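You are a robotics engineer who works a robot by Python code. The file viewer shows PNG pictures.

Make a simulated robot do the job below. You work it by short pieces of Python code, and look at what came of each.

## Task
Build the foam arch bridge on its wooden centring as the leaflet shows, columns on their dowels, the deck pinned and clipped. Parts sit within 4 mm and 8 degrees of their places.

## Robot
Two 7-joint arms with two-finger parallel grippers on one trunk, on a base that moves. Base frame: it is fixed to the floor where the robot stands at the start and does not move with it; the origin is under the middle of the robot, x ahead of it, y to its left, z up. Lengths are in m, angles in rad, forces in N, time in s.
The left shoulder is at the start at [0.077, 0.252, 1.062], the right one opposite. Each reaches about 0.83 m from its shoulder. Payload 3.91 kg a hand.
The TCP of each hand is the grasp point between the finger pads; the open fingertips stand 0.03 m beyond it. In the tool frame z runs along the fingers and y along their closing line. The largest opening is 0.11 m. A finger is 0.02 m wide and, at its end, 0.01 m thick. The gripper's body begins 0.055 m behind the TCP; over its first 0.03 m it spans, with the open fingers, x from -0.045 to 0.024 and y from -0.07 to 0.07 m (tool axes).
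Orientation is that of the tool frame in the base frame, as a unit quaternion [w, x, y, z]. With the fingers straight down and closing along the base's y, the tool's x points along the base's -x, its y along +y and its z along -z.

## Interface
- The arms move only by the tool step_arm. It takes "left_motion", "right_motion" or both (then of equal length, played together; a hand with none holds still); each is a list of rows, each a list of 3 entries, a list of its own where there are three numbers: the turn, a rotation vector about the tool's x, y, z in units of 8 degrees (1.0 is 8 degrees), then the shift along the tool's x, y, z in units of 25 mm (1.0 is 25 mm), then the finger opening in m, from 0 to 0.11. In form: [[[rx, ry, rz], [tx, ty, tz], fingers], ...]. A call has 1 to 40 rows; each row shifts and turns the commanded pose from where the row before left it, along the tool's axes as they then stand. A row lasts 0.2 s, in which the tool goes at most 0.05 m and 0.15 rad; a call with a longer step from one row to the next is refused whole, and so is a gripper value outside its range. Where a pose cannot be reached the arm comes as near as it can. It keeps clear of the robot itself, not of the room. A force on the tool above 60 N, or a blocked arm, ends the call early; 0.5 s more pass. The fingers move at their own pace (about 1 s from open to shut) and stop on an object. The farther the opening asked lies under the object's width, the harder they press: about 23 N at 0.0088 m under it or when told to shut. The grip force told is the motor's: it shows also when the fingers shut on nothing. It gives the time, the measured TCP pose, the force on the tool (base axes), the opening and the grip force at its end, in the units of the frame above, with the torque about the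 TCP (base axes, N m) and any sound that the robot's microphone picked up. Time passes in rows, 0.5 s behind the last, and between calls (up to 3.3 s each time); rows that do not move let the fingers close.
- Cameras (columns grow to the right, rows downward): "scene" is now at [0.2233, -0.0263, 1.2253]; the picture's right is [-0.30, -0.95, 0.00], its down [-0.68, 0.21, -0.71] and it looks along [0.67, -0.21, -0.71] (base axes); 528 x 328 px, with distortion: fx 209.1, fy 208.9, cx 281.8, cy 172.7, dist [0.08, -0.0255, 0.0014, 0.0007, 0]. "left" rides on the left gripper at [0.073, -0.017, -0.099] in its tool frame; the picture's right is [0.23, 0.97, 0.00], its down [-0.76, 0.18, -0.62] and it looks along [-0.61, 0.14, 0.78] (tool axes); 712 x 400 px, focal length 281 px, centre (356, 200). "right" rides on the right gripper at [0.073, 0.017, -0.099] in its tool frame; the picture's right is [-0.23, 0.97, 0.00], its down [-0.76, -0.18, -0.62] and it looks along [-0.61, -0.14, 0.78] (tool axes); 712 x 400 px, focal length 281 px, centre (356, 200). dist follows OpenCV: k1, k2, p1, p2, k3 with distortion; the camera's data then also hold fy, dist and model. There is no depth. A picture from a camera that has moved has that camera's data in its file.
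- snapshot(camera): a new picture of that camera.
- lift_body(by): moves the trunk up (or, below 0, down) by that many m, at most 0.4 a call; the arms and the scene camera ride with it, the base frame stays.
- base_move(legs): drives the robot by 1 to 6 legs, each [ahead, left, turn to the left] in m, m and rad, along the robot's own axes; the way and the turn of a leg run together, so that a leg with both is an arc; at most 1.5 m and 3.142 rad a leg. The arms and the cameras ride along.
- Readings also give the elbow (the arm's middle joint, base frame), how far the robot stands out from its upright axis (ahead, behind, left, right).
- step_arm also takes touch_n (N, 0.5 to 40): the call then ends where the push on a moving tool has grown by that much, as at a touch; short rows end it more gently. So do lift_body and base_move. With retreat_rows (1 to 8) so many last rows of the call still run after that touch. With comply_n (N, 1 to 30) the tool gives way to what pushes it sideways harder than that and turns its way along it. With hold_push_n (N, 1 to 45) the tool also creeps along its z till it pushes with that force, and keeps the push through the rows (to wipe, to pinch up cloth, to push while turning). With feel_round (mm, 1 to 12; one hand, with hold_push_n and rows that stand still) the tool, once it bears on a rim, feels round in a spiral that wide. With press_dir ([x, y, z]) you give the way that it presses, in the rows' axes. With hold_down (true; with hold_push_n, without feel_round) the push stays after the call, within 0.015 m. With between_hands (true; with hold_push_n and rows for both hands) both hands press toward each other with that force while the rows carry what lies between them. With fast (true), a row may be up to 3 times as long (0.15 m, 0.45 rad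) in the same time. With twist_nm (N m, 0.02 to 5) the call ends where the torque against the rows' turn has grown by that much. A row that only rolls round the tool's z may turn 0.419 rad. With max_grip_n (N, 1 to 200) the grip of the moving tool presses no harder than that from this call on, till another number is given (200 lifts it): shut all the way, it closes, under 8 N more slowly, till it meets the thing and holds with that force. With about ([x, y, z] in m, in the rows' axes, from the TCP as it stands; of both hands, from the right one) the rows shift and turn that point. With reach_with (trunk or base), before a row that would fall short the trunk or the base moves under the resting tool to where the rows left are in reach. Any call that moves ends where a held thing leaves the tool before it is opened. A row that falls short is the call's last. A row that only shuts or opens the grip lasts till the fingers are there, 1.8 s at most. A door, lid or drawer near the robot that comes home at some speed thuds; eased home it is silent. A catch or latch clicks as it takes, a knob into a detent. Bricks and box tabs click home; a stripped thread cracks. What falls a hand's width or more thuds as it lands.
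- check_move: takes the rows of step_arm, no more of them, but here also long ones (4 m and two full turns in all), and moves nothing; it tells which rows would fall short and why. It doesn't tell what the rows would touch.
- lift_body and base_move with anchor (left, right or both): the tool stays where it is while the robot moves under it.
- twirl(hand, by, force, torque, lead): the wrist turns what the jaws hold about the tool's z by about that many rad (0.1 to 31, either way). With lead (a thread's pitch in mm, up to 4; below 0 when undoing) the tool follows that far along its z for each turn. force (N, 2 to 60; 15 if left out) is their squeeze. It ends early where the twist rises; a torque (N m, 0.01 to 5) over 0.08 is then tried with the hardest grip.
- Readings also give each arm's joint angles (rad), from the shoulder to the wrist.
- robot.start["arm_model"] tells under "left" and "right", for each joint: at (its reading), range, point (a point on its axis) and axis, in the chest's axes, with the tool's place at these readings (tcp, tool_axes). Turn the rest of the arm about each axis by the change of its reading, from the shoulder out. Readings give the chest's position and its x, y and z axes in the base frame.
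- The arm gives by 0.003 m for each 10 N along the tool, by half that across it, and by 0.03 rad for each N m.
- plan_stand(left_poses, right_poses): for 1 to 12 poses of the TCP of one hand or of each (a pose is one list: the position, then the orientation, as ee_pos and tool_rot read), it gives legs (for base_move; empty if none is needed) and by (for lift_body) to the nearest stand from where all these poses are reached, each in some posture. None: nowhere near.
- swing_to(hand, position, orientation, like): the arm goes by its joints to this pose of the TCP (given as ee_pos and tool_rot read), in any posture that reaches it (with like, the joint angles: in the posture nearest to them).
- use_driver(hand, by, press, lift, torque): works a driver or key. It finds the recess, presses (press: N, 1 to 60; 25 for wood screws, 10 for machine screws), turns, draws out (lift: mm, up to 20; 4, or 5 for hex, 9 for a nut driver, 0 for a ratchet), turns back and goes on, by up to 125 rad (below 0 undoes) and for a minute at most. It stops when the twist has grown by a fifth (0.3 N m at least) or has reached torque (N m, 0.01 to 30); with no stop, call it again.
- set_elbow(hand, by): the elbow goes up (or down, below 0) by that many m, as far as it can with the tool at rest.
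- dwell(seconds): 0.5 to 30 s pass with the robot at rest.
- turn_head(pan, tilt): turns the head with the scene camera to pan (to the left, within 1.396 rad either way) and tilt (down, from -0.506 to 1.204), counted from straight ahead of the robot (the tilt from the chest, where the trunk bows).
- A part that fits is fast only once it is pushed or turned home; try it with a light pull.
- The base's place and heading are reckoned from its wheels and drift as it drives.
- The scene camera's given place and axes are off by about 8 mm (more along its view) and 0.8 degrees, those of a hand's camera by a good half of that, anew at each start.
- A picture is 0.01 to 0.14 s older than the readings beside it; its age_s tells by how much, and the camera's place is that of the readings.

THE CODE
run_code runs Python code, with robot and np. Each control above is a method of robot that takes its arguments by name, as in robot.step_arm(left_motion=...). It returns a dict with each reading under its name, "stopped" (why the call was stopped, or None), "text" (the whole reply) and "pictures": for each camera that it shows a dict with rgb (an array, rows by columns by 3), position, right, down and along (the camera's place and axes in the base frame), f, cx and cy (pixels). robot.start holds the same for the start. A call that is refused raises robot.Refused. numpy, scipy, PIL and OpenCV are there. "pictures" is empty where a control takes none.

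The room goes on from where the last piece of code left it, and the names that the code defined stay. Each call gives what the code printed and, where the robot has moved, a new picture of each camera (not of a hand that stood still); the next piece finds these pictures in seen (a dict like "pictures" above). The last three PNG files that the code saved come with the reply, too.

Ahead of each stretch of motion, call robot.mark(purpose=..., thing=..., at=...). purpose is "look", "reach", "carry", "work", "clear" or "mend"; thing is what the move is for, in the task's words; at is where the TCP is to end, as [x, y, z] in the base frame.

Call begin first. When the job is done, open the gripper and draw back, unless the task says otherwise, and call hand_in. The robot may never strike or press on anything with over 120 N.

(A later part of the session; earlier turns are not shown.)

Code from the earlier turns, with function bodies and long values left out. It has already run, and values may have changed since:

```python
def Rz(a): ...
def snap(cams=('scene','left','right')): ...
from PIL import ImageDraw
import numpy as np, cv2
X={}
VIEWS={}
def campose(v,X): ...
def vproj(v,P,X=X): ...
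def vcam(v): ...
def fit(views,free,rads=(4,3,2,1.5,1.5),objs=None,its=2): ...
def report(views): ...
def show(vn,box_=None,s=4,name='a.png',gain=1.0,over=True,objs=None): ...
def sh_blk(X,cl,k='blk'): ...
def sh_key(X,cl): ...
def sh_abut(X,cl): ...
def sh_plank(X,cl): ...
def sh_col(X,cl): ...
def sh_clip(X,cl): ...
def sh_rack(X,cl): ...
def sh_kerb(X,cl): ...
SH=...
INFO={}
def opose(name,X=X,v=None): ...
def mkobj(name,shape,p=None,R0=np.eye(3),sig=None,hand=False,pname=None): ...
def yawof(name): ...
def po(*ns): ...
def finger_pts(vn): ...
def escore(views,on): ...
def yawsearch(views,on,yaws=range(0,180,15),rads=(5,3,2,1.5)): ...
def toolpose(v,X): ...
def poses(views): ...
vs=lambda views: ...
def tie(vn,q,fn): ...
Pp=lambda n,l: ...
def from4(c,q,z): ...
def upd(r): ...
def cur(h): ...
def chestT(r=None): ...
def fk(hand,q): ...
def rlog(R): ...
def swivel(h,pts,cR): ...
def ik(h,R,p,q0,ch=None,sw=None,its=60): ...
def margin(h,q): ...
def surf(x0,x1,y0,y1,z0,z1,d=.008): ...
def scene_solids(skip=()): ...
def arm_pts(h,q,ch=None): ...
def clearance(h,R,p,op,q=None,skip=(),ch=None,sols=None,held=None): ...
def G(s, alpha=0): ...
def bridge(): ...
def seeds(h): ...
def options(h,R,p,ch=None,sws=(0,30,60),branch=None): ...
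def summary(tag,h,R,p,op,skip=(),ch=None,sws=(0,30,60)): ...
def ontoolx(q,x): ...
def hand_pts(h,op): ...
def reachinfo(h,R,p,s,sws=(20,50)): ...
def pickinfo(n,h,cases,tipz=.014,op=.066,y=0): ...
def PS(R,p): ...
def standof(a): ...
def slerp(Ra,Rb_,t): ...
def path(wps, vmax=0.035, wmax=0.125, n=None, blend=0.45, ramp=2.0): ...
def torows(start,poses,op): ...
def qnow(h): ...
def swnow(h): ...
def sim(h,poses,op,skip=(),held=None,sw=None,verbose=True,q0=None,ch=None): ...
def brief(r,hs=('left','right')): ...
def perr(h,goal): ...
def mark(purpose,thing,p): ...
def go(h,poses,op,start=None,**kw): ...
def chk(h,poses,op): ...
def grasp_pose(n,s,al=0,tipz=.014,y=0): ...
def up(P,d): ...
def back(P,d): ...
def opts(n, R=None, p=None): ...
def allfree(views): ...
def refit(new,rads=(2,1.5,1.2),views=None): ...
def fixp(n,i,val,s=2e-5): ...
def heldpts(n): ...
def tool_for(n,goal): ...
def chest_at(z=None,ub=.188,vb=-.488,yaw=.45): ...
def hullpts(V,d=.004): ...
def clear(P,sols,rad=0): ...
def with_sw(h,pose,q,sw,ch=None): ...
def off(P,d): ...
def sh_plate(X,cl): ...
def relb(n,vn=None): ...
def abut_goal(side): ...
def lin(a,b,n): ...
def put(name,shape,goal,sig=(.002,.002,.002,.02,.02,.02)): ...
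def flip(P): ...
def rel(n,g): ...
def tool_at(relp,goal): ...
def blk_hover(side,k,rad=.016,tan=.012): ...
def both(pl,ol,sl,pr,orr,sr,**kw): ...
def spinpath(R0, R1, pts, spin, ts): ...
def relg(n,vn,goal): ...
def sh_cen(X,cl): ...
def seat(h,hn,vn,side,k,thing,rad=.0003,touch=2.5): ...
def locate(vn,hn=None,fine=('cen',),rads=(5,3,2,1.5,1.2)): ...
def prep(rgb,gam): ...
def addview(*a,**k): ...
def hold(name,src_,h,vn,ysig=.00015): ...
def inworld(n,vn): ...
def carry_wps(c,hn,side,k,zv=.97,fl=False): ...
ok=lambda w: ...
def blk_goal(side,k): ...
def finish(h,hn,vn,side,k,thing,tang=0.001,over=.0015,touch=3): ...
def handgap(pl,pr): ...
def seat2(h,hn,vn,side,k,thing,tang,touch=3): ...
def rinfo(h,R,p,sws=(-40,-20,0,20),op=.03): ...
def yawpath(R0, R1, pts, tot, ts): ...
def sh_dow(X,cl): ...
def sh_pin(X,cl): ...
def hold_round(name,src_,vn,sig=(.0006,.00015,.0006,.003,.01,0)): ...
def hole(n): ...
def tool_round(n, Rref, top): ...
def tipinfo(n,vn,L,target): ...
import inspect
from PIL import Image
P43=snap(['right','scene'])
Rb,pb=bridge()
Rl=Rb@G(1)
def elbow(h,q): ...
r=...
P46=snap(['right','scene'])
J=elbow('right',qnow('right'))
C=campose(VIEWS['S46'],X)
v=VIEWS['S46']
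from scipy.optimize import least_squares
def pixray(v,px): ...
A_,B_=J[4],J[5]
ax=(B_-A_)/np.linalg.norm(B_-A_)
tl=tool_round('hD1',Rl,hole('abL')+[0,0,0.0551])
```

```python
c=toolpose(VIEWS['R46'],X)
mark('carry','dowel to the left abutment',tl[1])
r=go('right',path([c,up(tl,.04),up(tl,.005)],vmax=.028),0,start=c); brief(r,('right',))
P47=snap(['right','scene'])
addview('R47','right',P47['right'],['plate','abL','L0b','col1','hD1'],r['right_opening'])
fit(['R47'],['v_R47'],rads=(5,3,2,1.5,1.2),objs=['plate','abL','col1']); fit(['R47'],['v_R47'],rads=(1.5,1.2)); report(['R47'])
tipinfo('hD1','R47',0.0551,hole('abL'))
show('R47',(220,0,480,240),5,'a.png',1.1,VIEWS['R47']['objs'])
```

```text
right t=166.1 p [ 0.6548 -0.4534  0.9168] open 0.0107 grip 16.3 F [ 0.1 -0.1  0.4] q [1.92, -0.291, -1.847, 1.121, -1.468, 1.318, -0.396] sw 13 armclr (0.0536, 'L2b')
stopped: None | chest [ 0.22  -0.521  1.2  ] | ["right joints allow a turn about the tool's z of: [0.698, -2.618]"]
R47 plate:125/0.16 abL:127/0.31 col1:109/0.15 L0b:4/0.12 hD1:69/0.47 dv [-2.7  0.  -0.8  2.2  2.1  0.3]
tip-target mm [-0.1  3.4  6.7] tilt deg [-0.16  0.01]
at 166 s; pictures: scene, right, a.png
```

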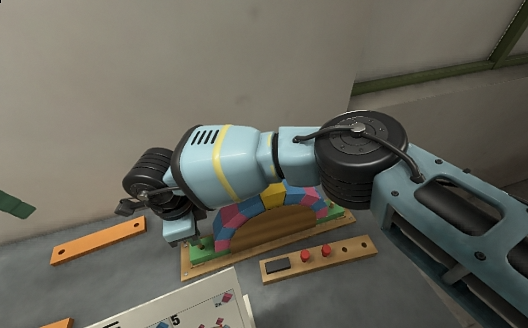

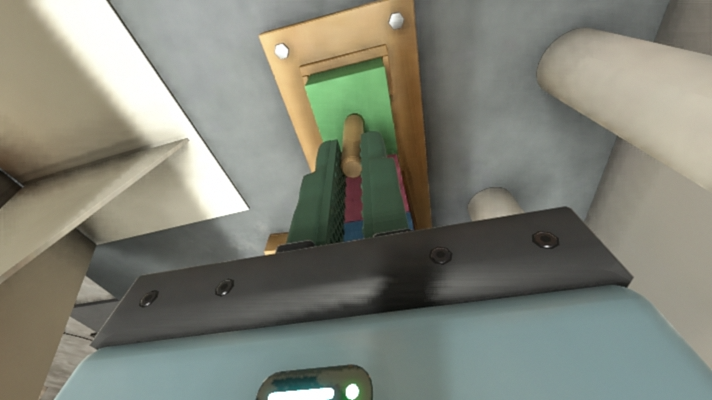

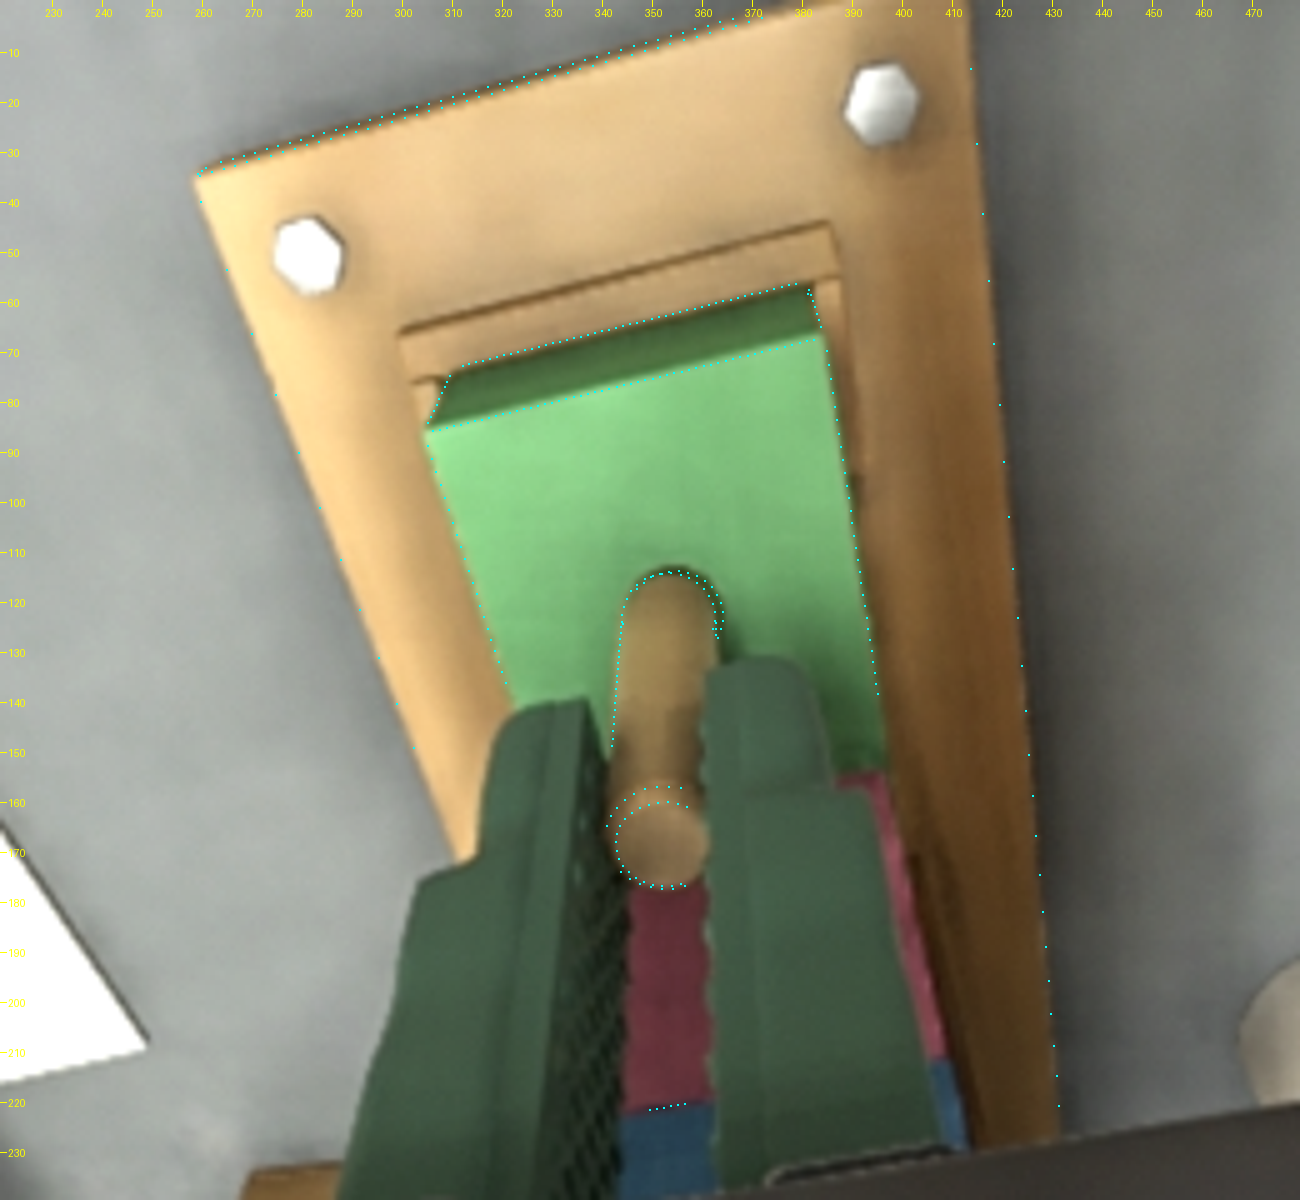

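```python
c=toolpose(VIEWS['R47'],X); tip=tipinfo('hD1','R47',0.0551,hole('abL')); d=hole('abL')-tip; c0=cur('right')
a=off(c,[d[0],d[1],-0.002]); b=off(c,[d[0],d[1],d[2]-0.003]); e=off(c,[d[0],d[1],d[2]-0.0325])
mark('work','dowel into the left abutment',e[1])
r=go('right',[a]+lin(a,b,3)+lin(b,e,6),0,start=c,touch_n=6); brief(r,('right',))
print('moved mm',1000*(cur('right')[1]-c0[1]),'wanted',1000*d)
P48=snap(['right','scene'])
addview('R48','right',P48['right'],['plate','abL','col1','hD1'],r['right_opening'])
fit(['R48'],['v_R48'],rads=(5,3,2,1.5,1.2),objs=['plate','col1']); report(['R48'])
tipinfo('hD1','R48',0.0551,hole('abL'))
show('R48',(220,0,480,240),5,'a.png',1.1,VIEWS['R48']['objs'])
```

```text
tip-target mm [-0.1  3.4  6.7] tilt deg [-0.16  0.01]
right t=168.7 p [ 0.6565 -0.4576  0.8793] open 0.0107 grip 16.1 F [-0.3  0.7 -0.3] q [1.85, -0.298, -1.887, 1.075, -1.497, 1.274, -0.421] sw 12 armclr (0.0275, 'keyb')
stopped: stopped in row 10 (right hand): the force on the tool changed by as much as was asked; the commanded pose now lies on the row's line, as far along as the tool got | chest [ 0.22  -0.521  1.2  ] | ["right joints allow a turn about the tool's z of: [1.396, -2.443]", "stopped in row 10 (right hand): the force on the tool changed by as much as was asked; the commanded pose now lies on the row's line, as far along as the tool got"]
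moved mm [  1.7218  -4.1516 -37.5   ] wanted [ 0.0985 -3.4251 -6.7312]
R48 plate:113/0.27 col1:87/0.16 dv [-1.4 -0.4 -0.6  0.7  0.5  2.7]
tip-target mm [  0.3  -0.3 -30.4] tilt deg [ 0.25 -0.14]
at 169 s; pictures: scene, right, a.png
```

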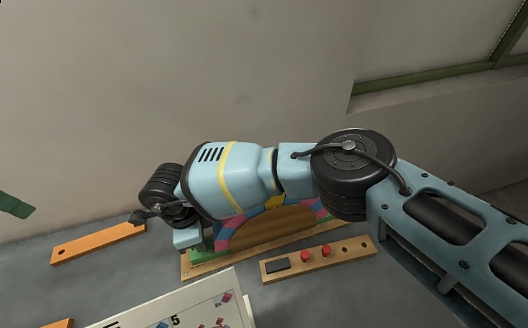

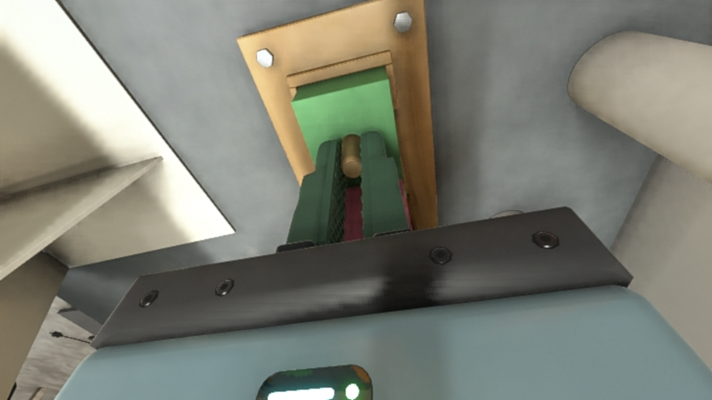

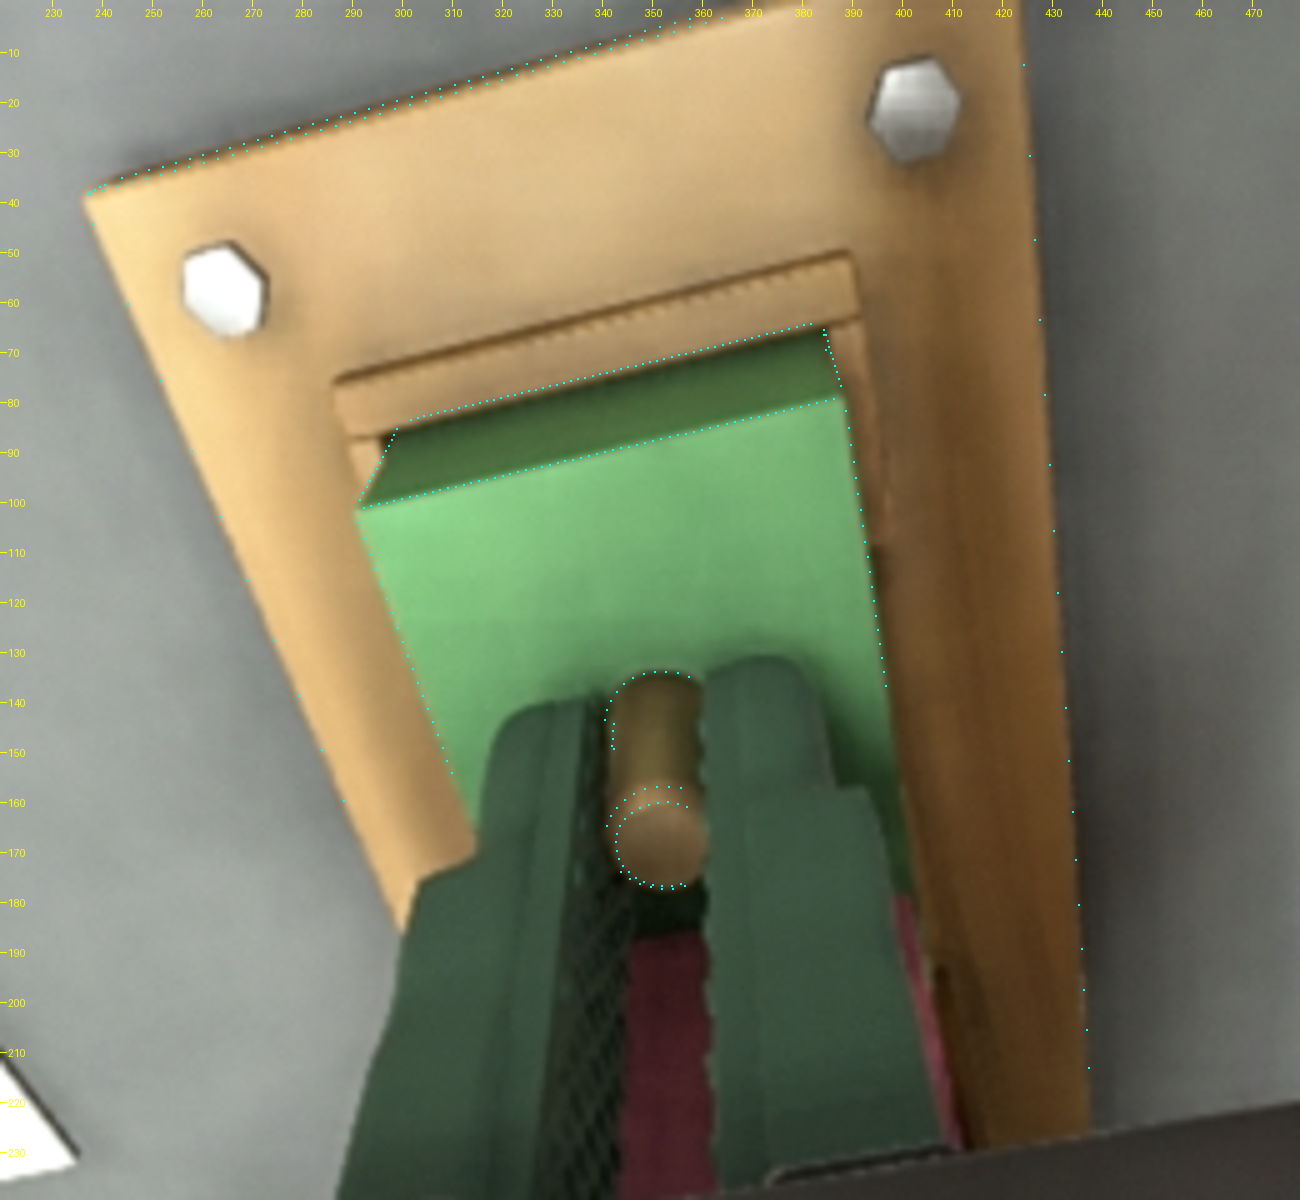

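```python
Rd,pd_=opose('hD1',X,VIEWS['R48']); print(pd_)
put('dowL','dow',(np.eye(3),np.r_[hole('abL')[:2],0.8654]),sig=(.001,.001,.001,.01,.01,0))
Rcol=Rb@Rz(np.pi/2)@G(1,15); print(Rcol)
H=X['col'][1]
def colgrasp(n): 
    top=opose(n)[1]+[0,0,H]; return Rcol,top+[0,0,-.017]-Rcol@[0,0,.013]
def elb(h,poses,q0=None,sw=None):
    q=qnow(h) if q0 is None else q0; so=scene_solids(); w=(9,'')
    for P_ in poses:
        q,e=ik(h,*P_,q,None,None if sw is None else np.radians(sw)); Jl=elbow(h,q); d=clear(Jl[3][None],so); w=min(w,(d[0],d[1]))
    print('   elbow centre clearance',w,'elbow end',np.round(Jl[3],3))
g2=colgrasp('col2'); g1=colgrasp('col1'); print(g2[1],g1[1],opose('col1')[1],opose('col2')[1])
c=cur('right')
wps=[c,up(c,.12),(slerp(c[0],Rcol,.5),np.array([0.69,-0.50,1.05])),back(g2,.075),back(g2,.045)]
p1=path(wps,wmax=.14); op=[0.03]*5+[0.066]*(len(p1)-5)
w,q1=sim('right',p1,0.066,skip=('dowL',)); elb('right',p1)
w,q2=sim('right',lin(p1[-1],g2,3),0.066,skip=('col2',),q0=q1); elb('right',[g2],q1)
print('gap',handgap([cur('left')]*len(p1),p1))
tR=(Rcol,g2[1]-opose('col2')[1]+hole('abR')); print(tR[1])
wps=[g2,up(g2,.05),(Rcol,np.array([.745,-.76,tR[1][2]+.06])),up(tR,.055),up(tR,.04)]
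p2=path(wps); held=(opts('col2',*opose('col2'))-g2[1])@Rcol
w,q3=sim('right',p2[1:],0.044,skip=('col2',),q0=q2,held=held); elb('right',p2,q2)
w,q4=sim('right',lin(p2[-1],tR,3),0.066,skip=('col2',),q0=q3)
print('LEFT')
cl=cur('left')
for sw in (0,10,20,30):
    ql,e=with_sw('left',cl,qnow('left'),sw); print('sw',sw,np.round(elbow('left',ql)[3],3))
    pl=path([cl,(slerp(cl[0],Rcol,.6),np.array([.76,-.37,1.07])),back(g1,.075),back(g1,.045)],wmax=.14)
    w,qa=sim('left',pl+lin(pl[-1],g1,3),0.066,skip=('col1',),q0=ql); elb('left',pl+[g1],ql)
    tL=(Rcol,g1[1]-opose('col1')[1]+hole('abL'))
    pl2=path([g1,up(g1,.08),up(tL,.055),tL]); w,qb=sim('left',pl2,0.066,skip=('col1',),q0=qa); elb('left',pl2,qa)
```

```text
[ 0.6554 -0.4574  0.8647]
[[-0.9659 -0.0011  0.2588]
 [-0.0011  1.      0.0003]
 [-0.2588  0.     -0.9659]]
[ 0.7616 -0.5903  0.9591] [ 0.809  -0.4646  0.9591] [ 0.8124 -0.4646  0.7992] [ 0.765  -0.5903  0.7992]
right 17 rows sw None fing 11 col2@16 body 14 L2b@0 cam 59 keyb@16 arm 34 keyb@0 | ikerr 0.0001 end q [ 2.05  0.04 -1.77  1.28 -1.63  1.28 -2.1 ] swivel 13 minmargin j2 0.11
   elbow centre clearance (0.1309, 'L3b') elbow end [ 0.51  -0.829  1.227]
right 3 rows sw None fing 48 keyb@0 body 35 keyb@1 cam 16 keyb@2 arm 52 R3b@2 | ikerr 0.0000 end q [ 1.98  0.01 -1.81  1.2  -1.67  1.22 -2.13] swivel 12 minmargin j2 0.41
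   elbow centre clearance (0.1778, 'R1b') elbow end [ 0.513 -0.819  1.201]
gap 0.07106185422932924
[ 0.6508 -0.8261  0.9999]
right 11 rows sw None fing 50 keyb@5 body 43 L3b@0 cam 50 keyb@0 held 0 R1b@7 arm 79 L2b@0 | ikerr 0.0001 end q [ 2.17  0.79 -1.78  1.89 -1.63  1.31 -2.26] swivel 8 minmargin j2 0.42
   elbow centre clearance (0.1808, 'R1b') elbow end [ 0.377 -1.037  1.247]
right 3 rows sw None fing 31 R1b@2 body 69 R1b@2 cam 85 R1b@2 arm 116 R1b@2 | ikerr 0.0000 end q [ 2.11  0.79 -1.82  1.9  -1.7   1.25 -2.23] swivel 10 minmargin j4 0.62
LEFT
sw 0 [0.458 0.008 1.241]
left 14 rows sw None fing 43 wall@13 body 31 wall@13 cam 57 L1b@13 arm 50 wall@13 | ikerr 0.0001 end q [ 2.11  0.52 -1.99  1.52  1.49 -1.16  1.26] swivel 20 minmargin j6 0.47
   elbow centre clearance (0.2187, 'leaf') elbow end [ 0.617 -0.207  1.234]
left 10 rows sw None fing 33 L1b@9 body 31 wall@0 cam 46 leaf@9 arm 50 wall@0 | ikerr 0.0001 end q [ 2.28  0.65 -2.    2.15  1.42 -1.28  1.73] swivel 19 minmargin j4 0.36
   elbow centre clearance (0.2277, 'leaf') elbow end [ 0.595 -0.163  1.277]
sw 10 [0.448 0.002 1.285]
left 14 rows sw None fing 43 wall@13 body 31 wall@13 cam 57 L1b@13 arm 50 wall@13 | ikerr 0.0001 end q [ 2.33  0.39 -2.35  1.52  1.74 -0.91  1.25] swivel 40 minmargin j1 0.08
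   elbow centre clearance (0.2527, 'rods') elbow end [ 0.609 -0.242  1.294]
left 10 rows sw None fing 33 L1b@9 body 31 wall@0 cam 46 leaf@9 arm 50 wall@0 | ikerr 0.0002 end q [ 2.61  0.45 -2.39  2.15  1.58 -0.91  1.76] swivel 42 minmargin j3 0.18
   elbow centre clearance (0.2625, 'wall') elbow end [ 0.569 -0.213  1.369]
sw 20 [ 0.454 -0.01   1.308]
left 14 rows sw None fing 43 wall@13 body 31 wall@13 cam 57 L1b@13 arm 50 wall@13 | ikerr 0.0001 end q [ 2.36  0.35 -2.42  1.52  1.8  -0.86  1.23] swivel 44 minmargin j1 0.00
   elbow centre clearance (0.2563, 'rods') elbow end [ 0.607 -0.251  1.305]
left 10 rows sw None fing 33 L1b@9 body 31 wall@0 cam 46 leaf@9 arm 50 wall@0 | ikerr 0.0002 end q [ 2.67  0.39 -2.46  2.15  1.62 -0.82  1.75] swivel 48 minmargin j3 0.11
   elbow centre clearance (0.2652, 'wall') elbow end [ 0.56  -0.229  1.387]
sw 30 [ 0.45  -0.005  1.302]
left 14 rows sw None fing 43 wall@13 body 31 wall@13 cam 57 L1b@13 arm 50 wall@13 | ikerr 0.0001 end q [ 2.36  0.35 -2.42  1.52  1.8  -0.86  1.23] swivel 44 minmargin j1 0.00
   elbow centre clearance (0.2562, 'rods') elbow end [ 0.607 -0.251  1.305]
left 10 rows sw None fing 33 L1b@9 body 31 wall@0 cam 46 leaf@9 arm 50 wall@0 | ikerr 0.0002 end q [ 2.67  0.39 -2.46  2.15  1.62 -0.83  1.75] swivel 48 minmargin j3 0.11
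   elbow centre clearance (0.2652, 'wall') elbow end [ 0.56  -0.228  1.387]
at 169 s; pictures: none, as the robot has not moved
```

```python
for yaw in (0,-10,-20,-30,-40):
    Rt=Rz(np.radians(yaw))@Rcol; top=opose('col2')[1]+[0,0,H]; g=(Rt,top+[0,0,-.016]-Rt@[0,0,.013])
    print(yaw,np.round(Rt[:,0],2),{k:(int(a*1000),b) for k,(a,b) in clearance('right',*g,0.066,skip=('col2',)).items()})
cl=cur('left')
pl=path([cl,(slerp(cl[0],Rcol,.6),np.array([.76,-.37,1.07])),back(g1,.075),back(g1,.045)],wmax=.14)
for sw in (None,-10,-20):
    w,qa=sim('left',pl+lin(pl[-1],g1,3),0.066,skip=('col1',),sw=sw); elb('left',pl+[g1],None,sw)
    w,qb=sim('left',pl2,0.066,skip=('col1',),q0=qa,sw=sw); elb('left',pl2,qa,sw)
hp_=hand_pts('right',0.066); print({k:(np.round(a.min(0),3),np.round(a.max(0),3)) for k,a in hp_.items()})
```

```text
0 [-0.97 -0.   -0.26] {'fing': (52, 'cen'), 'body': (36, 'keyb'), 'cam': (17, 'keyb')}
-10 [-0.95  0.17 -0.26] {'fing': (47, 'cen'), 'body': (29, 'keyb'), 'cam': (28, 'keyb')}
-20 [-0.91  0.33 -0.26] {'fing': (41, 'keyb'), 'body': (22, 'keyb'), 'cam': (38, 'keyb')}
-30 [-0.84  0.48 -0.26] {'fing': (35, 'keyb'), 'body': (17, 'keyb'), 'cam': (49, 'keyb')}
-40 [-0.74  0.62 -0.26] {'fing': (31, 'keyb'), 'body': (13, 'keyb'), 'cam': (54, 'L1b')}
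left 14 rows sw None fing 43 wall@13 body 31 wall@13 cam 57 L1b@13 arm 37 leaf@13 | ikerr 0.0001 end q [ 1.72  0.56 -1.41  1.52  1.15 -1.51  1.17] swivel -8 minmargin j6 0.30
   elbow centre clearance (0.1555, 'leaf') elbow end [ 0.611 -0.194  1.135]
left 10 rows sw None fing 33 L1b@9 body 31 wall@0 cam 46 leaf@9 arm 40 leaf@0 | ikerr 0.0001 end q [ 1.74  0.7  -1.38  2.15  1.22 -1.72  1.62] swivel -9 minmargin j6 0.23
   elbow centre clearance (0.1509, 'leaf') elbow end [ 0.598 -0.151  1.145]
left 14 rows sw -10 fing 43 wall@13 body 31 wall@13 cam 57 L1b@13 arm 35 leaf@13 | ikerr 0.0001 end q [ 1.71  0.56 -1.39  1.52  1.14 -1.52  1.16] swivel -9 minmargin j6 0.31
   elbow centre clearance (0.1532, 'leaf') elbow end [ 0.611 -0.195  1.132]
left 10 rows sw -10 fing 33 L1b@9 body 31 wall@0 cam 46 leaf@9 arm 37 leaf@0 | ikerr 0.0001 end q [ 1.72  0.7  -1.36  2.15  1.21 -1.73  1.61] swivel -9 minmargin j6 0.23
   elbow centre clearance (0.1484, 'leaf') elbow end [ 0.597 -0.151  1.141]
left 14 rows sw -20 fing 43 wall@13 body 31 wall@13 cam 57 L1b@13 arm 14 leaf@13 | ikerr 0.0001 end q [ 1.58  0.53 -1.19  1.52  1.02 -1.63  1.1 ] swivel -19 minmargin j6 0.16
   elbow centre clearance (0.1277, 'leaf') elbow end [ 0.604 -0.202  1.098]
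left 10 rows sw -20 fing 33 L1b@9 body 31 wall@0 cam 46 leaf@9 arm 11 leaf@9 | ikerr 0.0001 end q [ 1.54  0.65 -1.16  2.15  1.12 -1.88  1.55] swivel -19 minmargin j6 0.08
   elbow centre clearance (0.1219, 'leaf') elbow end [ 0.59  -0.161  1.096]
{'fing': (array([-0.011, -0.05 , -0.055]), array([0.011, 0.05 , 0.03 ])), 'body': (array([-0.045, -0.06 , -0.23 ]), array([ 0.04 ,  0.06 , -0.055])), 'cam': (array([ 0.048, -0.003, -0.134]), array([ 0.097,  0.037, -0.089]))}
at 169 s; pictures: none, as the robot has not moved
```

```python
Rt=Rz(np.radians(-10))@Rcol; top=opose('col2')[1]+[0,0,H]; g2=(Rt,top+[0,0,-.016]-Rt@[0,0,.013])
c=cur('right')
def mk(c): return path([c,up(c,.125),(slerp(c[0],Rt,.55),np.array([0.695,-0.50,1.055])),back(g2,.08),back(g2,.045)],wmax=.14)
p1=mk(c); w,q1=sim('right',p1,0.066,skip=('dowL',)); w,_=sim('right',p1[3:],0.066)
mark('clear','dowel in the left abutment',up(c,.1)[1])
r=go('right',[c],0.03); c=cur('right'); p1=mk(c)
mark('reach','column',g2[1])
r=go('right',p1,[0.03]*4+[0.07]*(len(p1)-4)); brief(r,('right',)); perr('right',p1[-1])
P49=snap(['right','scene'])
addview('R49','right',P49['right'],['plate','col2','col1','keyb','L3b','L2b','abL','dowL'],r['right_opening'])
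fit(['R49'],['v_R49'],rads=(5,3,2,1.5,1.2)); report(['R49'])
show('R49',(0,0,712,300),2,'a.png',1.1,VIEWS['R49']['objs'])
```

```text
right 16 rows sw None fing 11 col2@15 body 14 L2b@0 cam 60 keyb@15 arm 34 keyb@0 | ikerr 0.0001 end q [ 2.07  0.01 -1.79  1.26 -1.62  1.31 -1.92] swivel 14 minmargin j2 0.11
right 13 rows sw None fing 11 col2@12 body 43 R3b@12 cam 60 keyb@12 arm 85 L2b@0 | ikerr 0.0001 end q [ 2.07  0.01 -1.79  1.26 -1.62  1.31 -1.92] swivel 14 minmargin j2 0.14
right t=172.9 p [ 0.7474 -0.587   1.0028] open 0.0699 grip 0.1 F [-0.2 -0.3  0.6] q [2.059, 0.021, -1.773, 1.274, -1.642, 1.323, -1.906] sw 13 armclr (0.0852, 'L2b')
stopped: None | chest [ 0.22  -0.521  1.2  ] | ["right joints allow a turn about the tool's z of: [4.887, -1.047]"]
right err mm [-2.8  0.6 -0.8] deg [ 0.02 -0.3  -0.38]
R49 col2:218/0.34 col1:218/0.18 keyb:109/0.19 L3b:60/0.21 dv [-1.7 -0.4 -1.2 -0.5 -1.4  0. ]
at 173 s; pictures: scene, right, a.png
```

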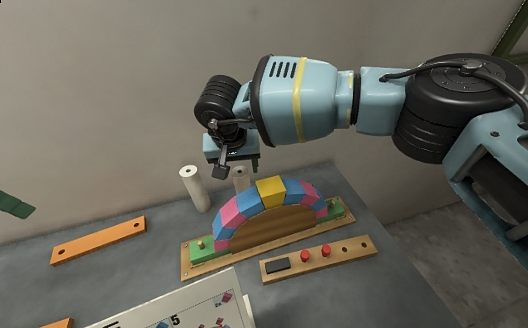

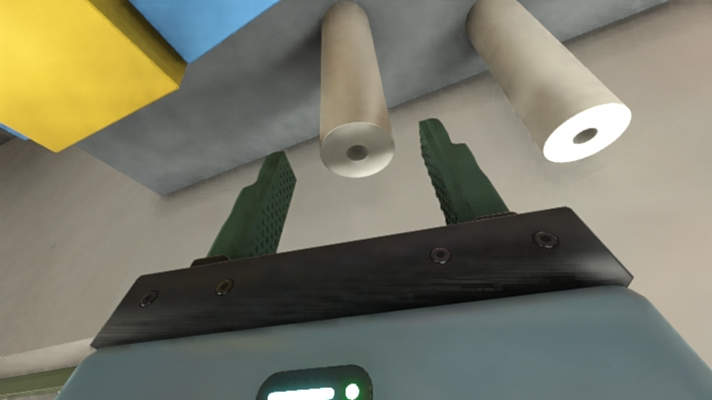

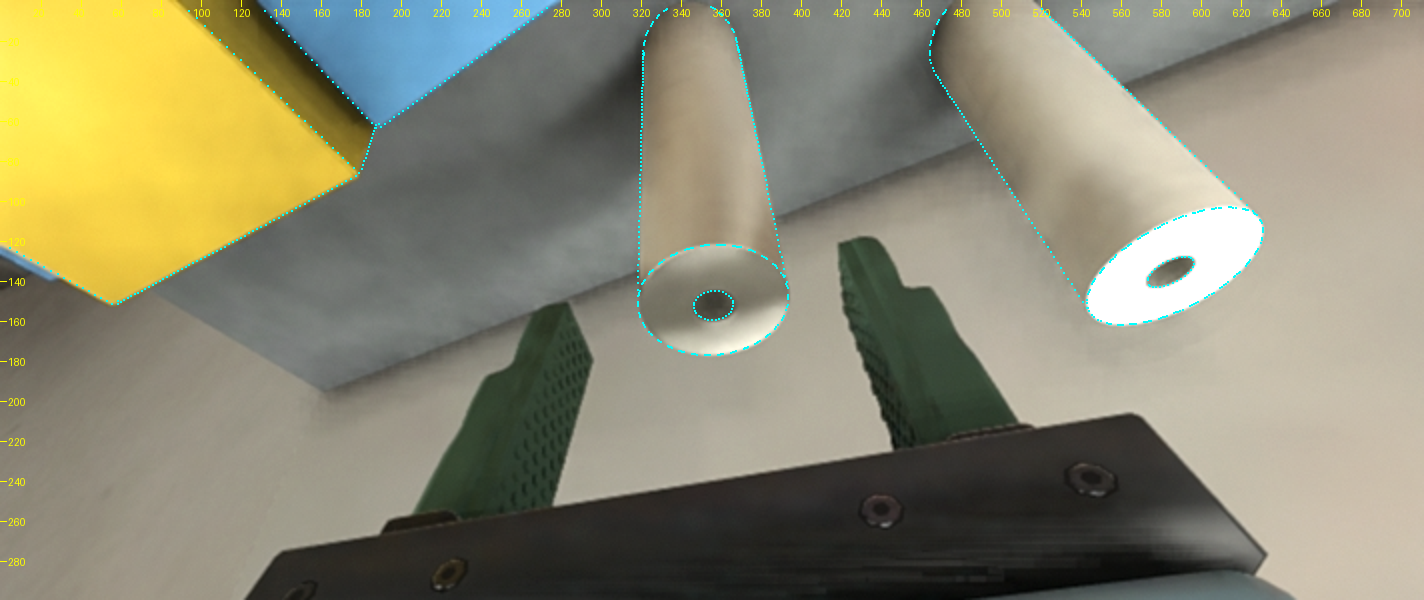

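```python
def synth(cam,T,name,objs,extra=(),base='R49'):
    v=dict(VIEWS[base]); v['name']='tmp'; v['Rt'],v['pt']=T; X['v_tmp']=np.zeros(6)
    im=Image.new('RGB',(712,400),'white'); d=ImageDraw.Draw(im)
    def dr(P,col):
        o=vproj(v,P,X); o=o[0] if isinstance(o,tuple) else o
        Rc,pc=campose(v,X); k=(P-pc)@Rc[:,2]>.02
        for a,b in o[k]: d.point((a,b),col)
    for n in objs:
        S=np.concatenate(SH[INFO[n]['shape']][0](X,np.array([-1.,0,0]))[0]); P=np.concatenate([S[:,0]+(S[:,1]-S[:,0])*t for t in np.linspace(0,1,80)]); R,p=opose(n); dr(P@R.T+p,'black')
    for P in extra: dr(P,'red')
    return im
ims=[]
for al in (15,22):
    Rt_=Rb@Rz(np.pi/2)@G(1,al); top=hole('abR')+[0,0,H+.032]; T=(Rt_,top+[0,0,-.016]-Rt_@[0,0,.013])
    ims.append(synth('right',T,'x',['plate','abR','R0b','R1b','dowR'],[opts('col2',np.eye(3),hole('abR')+[0,0,.032])]))
    Rt_=Rz(np.radians(-10))@Rt_; top=opose('col2')[1]+[0,0,H]; g=(Rt_,top+[0,0,-.016]-Rt_@[0,0,.013])
    print(al,{k:(int(a*1000),b) for k,(a,b) in clearance('right',*g,0.066,skip=('col2',)).items()})
im=Image.new('RGB',(712,800)); im.paste(ims[0],(0,0)); im.paste(ims[1],(0,400)); im.resize((1068,1200)).save('a.png')
```

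```text
15 {'fing': (47, 'cen'), 'body': (29, 'keyb'), 'cam': (28, 'keyb')}
22 {'fing': (40, 'cen'), 'body': (20, 'keyb'), 'cam': (22, 'L2b')}
at 173 s; pictures: a.png
```

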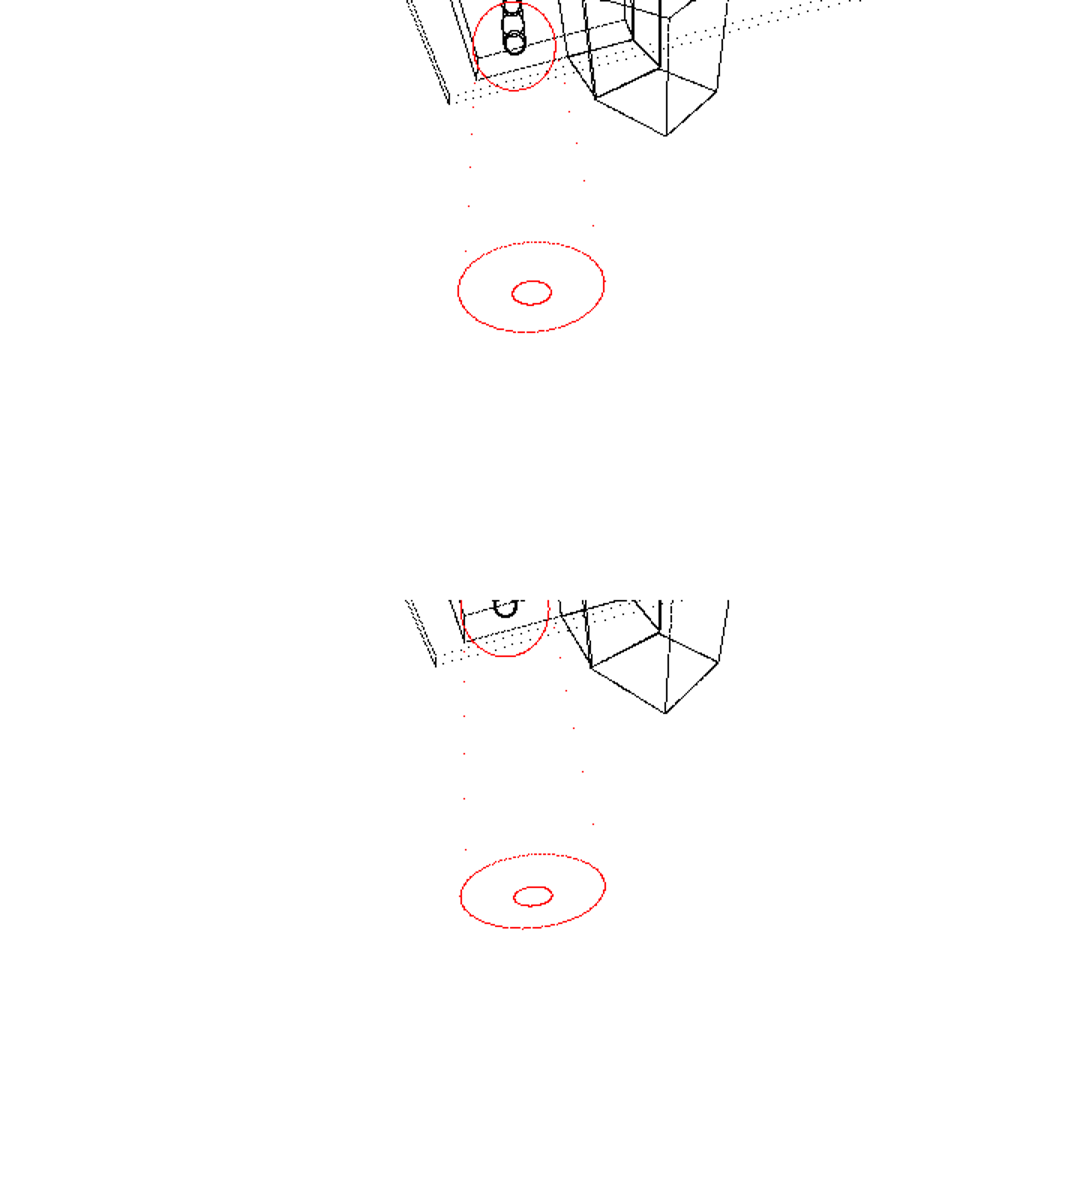

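```python
ims=[]
for al in (8,3):
    Rt_=Rb@Rz(np.pi/2)@G(1,al); top=hole('abR')+[0,0,H+.032]; T=(Rt_,top+[0,0,-.016]-Rt_@[0,0,.013])
    ims.append(synth('right',T,'x',['plate','abR','R0b','R1b','dowR'],[opts('col2',np.eye(3),hole('abR')+[0,0,.032])]))
    Rg_=Rz(np.radians(-10))@Rt_; top=opose('col2')[1]+[0,0,H]; g=(Rg_,top+[0,0,-.016]-Rg_@[0,0,.013])
    w,q=sim('right',lin(cur('right'),g,4),0.07,skip=('col2',)); w,q=sim('right',path([g,up(g,.08),up(T,.02),up(T,-.032)]),.07,skip=('col2',),q0=q)
    top=opose('col1')[1]+[0,0,H]; g=(Rt_,top+[0,0,-.016]-Rt_@[0,0,.013]); top=hole('abL')+[0,0,H]; T=(Rt_,top+[0,0,-.016]-Rt_@[0,0,.013])
    ql,e=with_sw('left',cl,qnow('left'),0)
    pl=path([cl,(slerp(cl[0],Rt_,.6),np.array([.76,-.37,1.07])),back(g,.075),g],wmax=.14)
    w,q=sim('left',pl,0.07,skip=('col1',),q0=ql); w,q=sim('left',path([g,up(g,.08),up(T,.05),T]),.07,skip=('col1',),q0=q)
im=Image.new('RGB',(712,500)); im.paste(ims[0],(0,0)); im.paste(ims[1],(0,250)); im.resize((1424,1000)).save('a.png')
```

```text
right 4 rows sw None fing 39 keyb@0 body 30 keyb@1 cam 32 keyb@3 arm 56 R3b@3 | ikerr 0.0000 end q [ 1.96 -0.06 -1.77  1.03 -1.57  1.34 -2.09] swivel 10 minmargin j2 0.34
right 13 rows sw None fing 22 keyb@6 body 38 keyb@0 cam 39 keyb@0 arm 64 R3b@0 | ikerr 0.0001 end q [ 2.07  0.75 -1.77  1.79 -1.6   1.36 -2.31] swivel 8 minmargin j2 0.35
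left 12 rows sw None fing 45 wall@11 body 22 wall@11 cam 65 L1b@11 arm 25 wall@11 | ikerr 0.0001 end q [ 2.1   0.49 -1.98  1.41  1.65 -1.21  1.12] swivel 20 minmargin j6 0.47
left 10 rows sw None fing 32 L1b@9 body 22 wall@0 cam 59 leaf@9 arm 25 wall@0 | ikerr 0.0001 end q [ 2.28  0.65 -1.99  2.07  1.58 -1.27  1.61] swivel 19 minmargin j4 0.44
right 4 rows sw None fing 40 keyb@0 body 33 keyb@1 cam 40 keyb@3 arm 55 wall@3 | ikerr 0.0000 end q [ 1.94 -0.1  -1.75  0.91 -1.5   1.4  -2.18] swivel 9 minmargin j2 0.30
right 13 rows sw None fing 20 keyb@6 body 46 keyb@0 cam 49 keyb@0 arm 55 wall@1 | ikerr 0.0001 end q [ 2.05  0.71 -1.74  1.72 -1.53  1.43 -2.36] swivel 7 minmargin j2 0.30
left 12 rows sw None fing 46 wall@11 body 16 wall@11 cam 69 L1b@11 arm 8 wall@11 | ikerr 0.0001 end q [ 2.09  0.46 -1.97  1.32  1.75 -1.26  1.03] swivel 20 minmargin j6 0.47
left 10 rows sw None fing 33 L1b@9 body 16 wall@0 cam 69 leaf@9 arm 8 wall@0 | ikerr 0.0001 end q [ 2.28  0.64 -1.99  2.01  1.68 -1.27  1.52] swivel 19 minmargin j4 0.50
at 173 s; pictures: a.png
```

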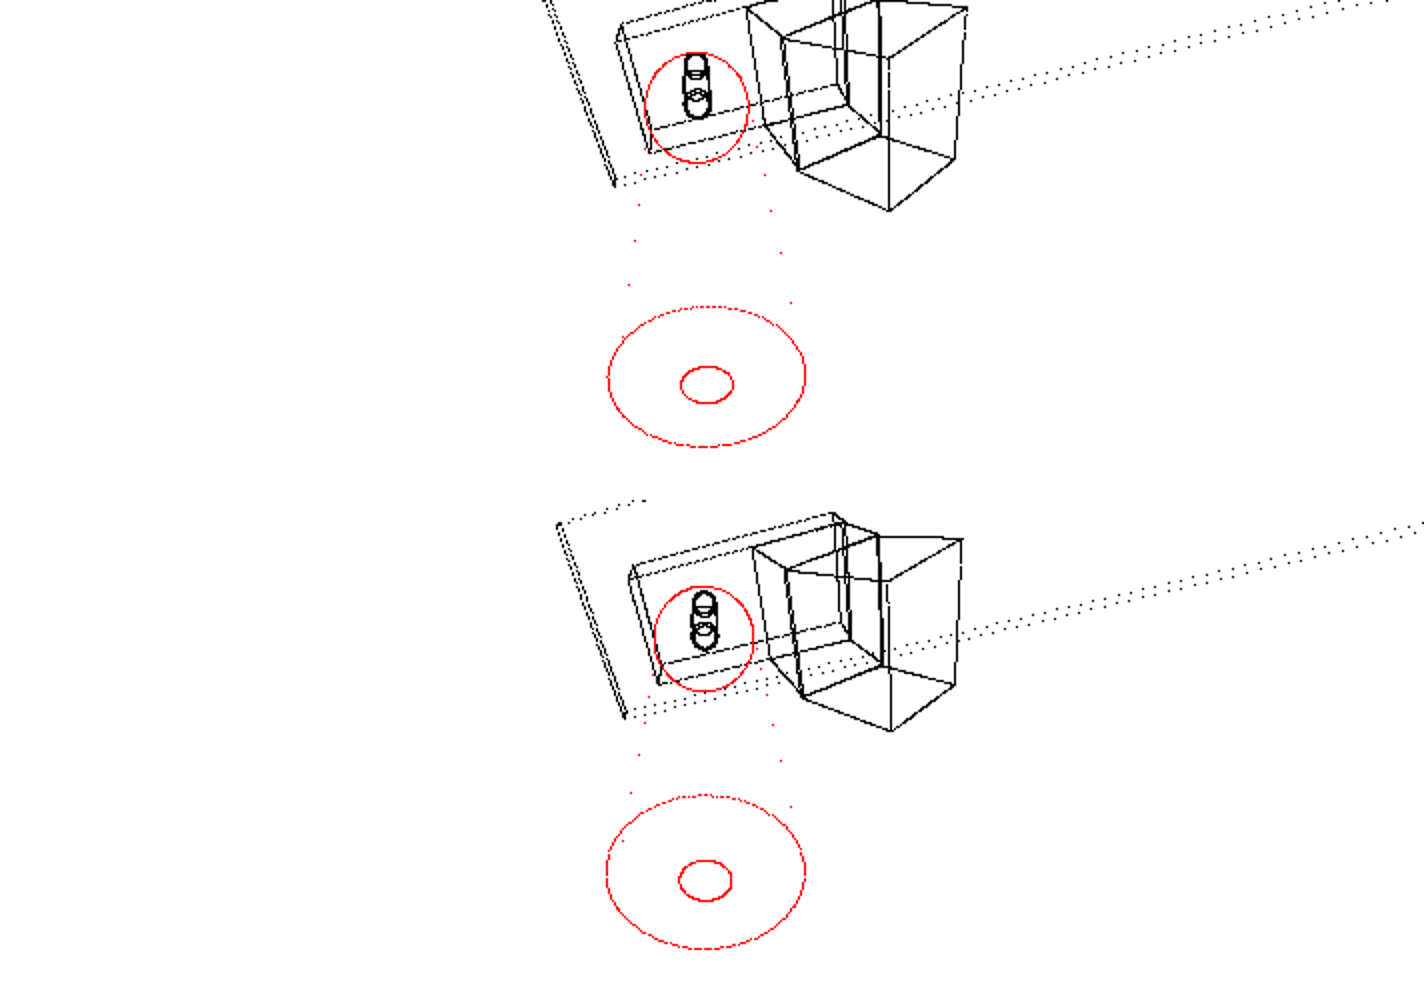

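```python
def toolgrid(pic,T,box,name,s=8):
    addview('tmpS','scene',pic,[],None); v=VIEWS['tmpS']; X['v_tmpS'][:]=X['v_S46']
    im=Image.fromarray(pic['rgb']).crop(box).resize(((box[2]-box[0])*s,(box[3]-box[1])*s),Image.BICUBIC); im=Image.fromarray(np.clip(255*(np.array(im)/255.)**.6,0,255).astype('uint8')); d=ImageDraw.Draw(im)
    for x in (0,-.04,-.06,-.08):
        for z in (-.08,-.1,-.12,-.14,-.16,-.18):
            o=vproj(v,(T[1]+T[0]@[x,0,z])[None],X); o=np.ravel(o[0] if isinstance(o,tuple) else o); a,b=(o[0]+.5-box[0])*s,(o[1]+.5-box[1])*s
            d.ellipse((a-2,b-2,a+2,b+2),fill='red'); 
            if x==-.08 or z==-.08: d.text((a+3,b),'%d,%d'%(x*1000,z*1000),'yellow')
    im.save(name); del VIEWS['tmpS']
toolgrid(P46['scene'],toolpose(VIEWS['R46'],X),(110,130,230,240),'a.png')
toolgrid(P43['scene'],toolpose(VIEWS['R43'],X),(290,110,400,220),'b.png')
toolgrid(P47['scene'],toolpose(VIEWS['R47'],X),(130,160,250,270),'c.png')
```

```text
at 173 s; pictures: a.png, b.png, c.png
```

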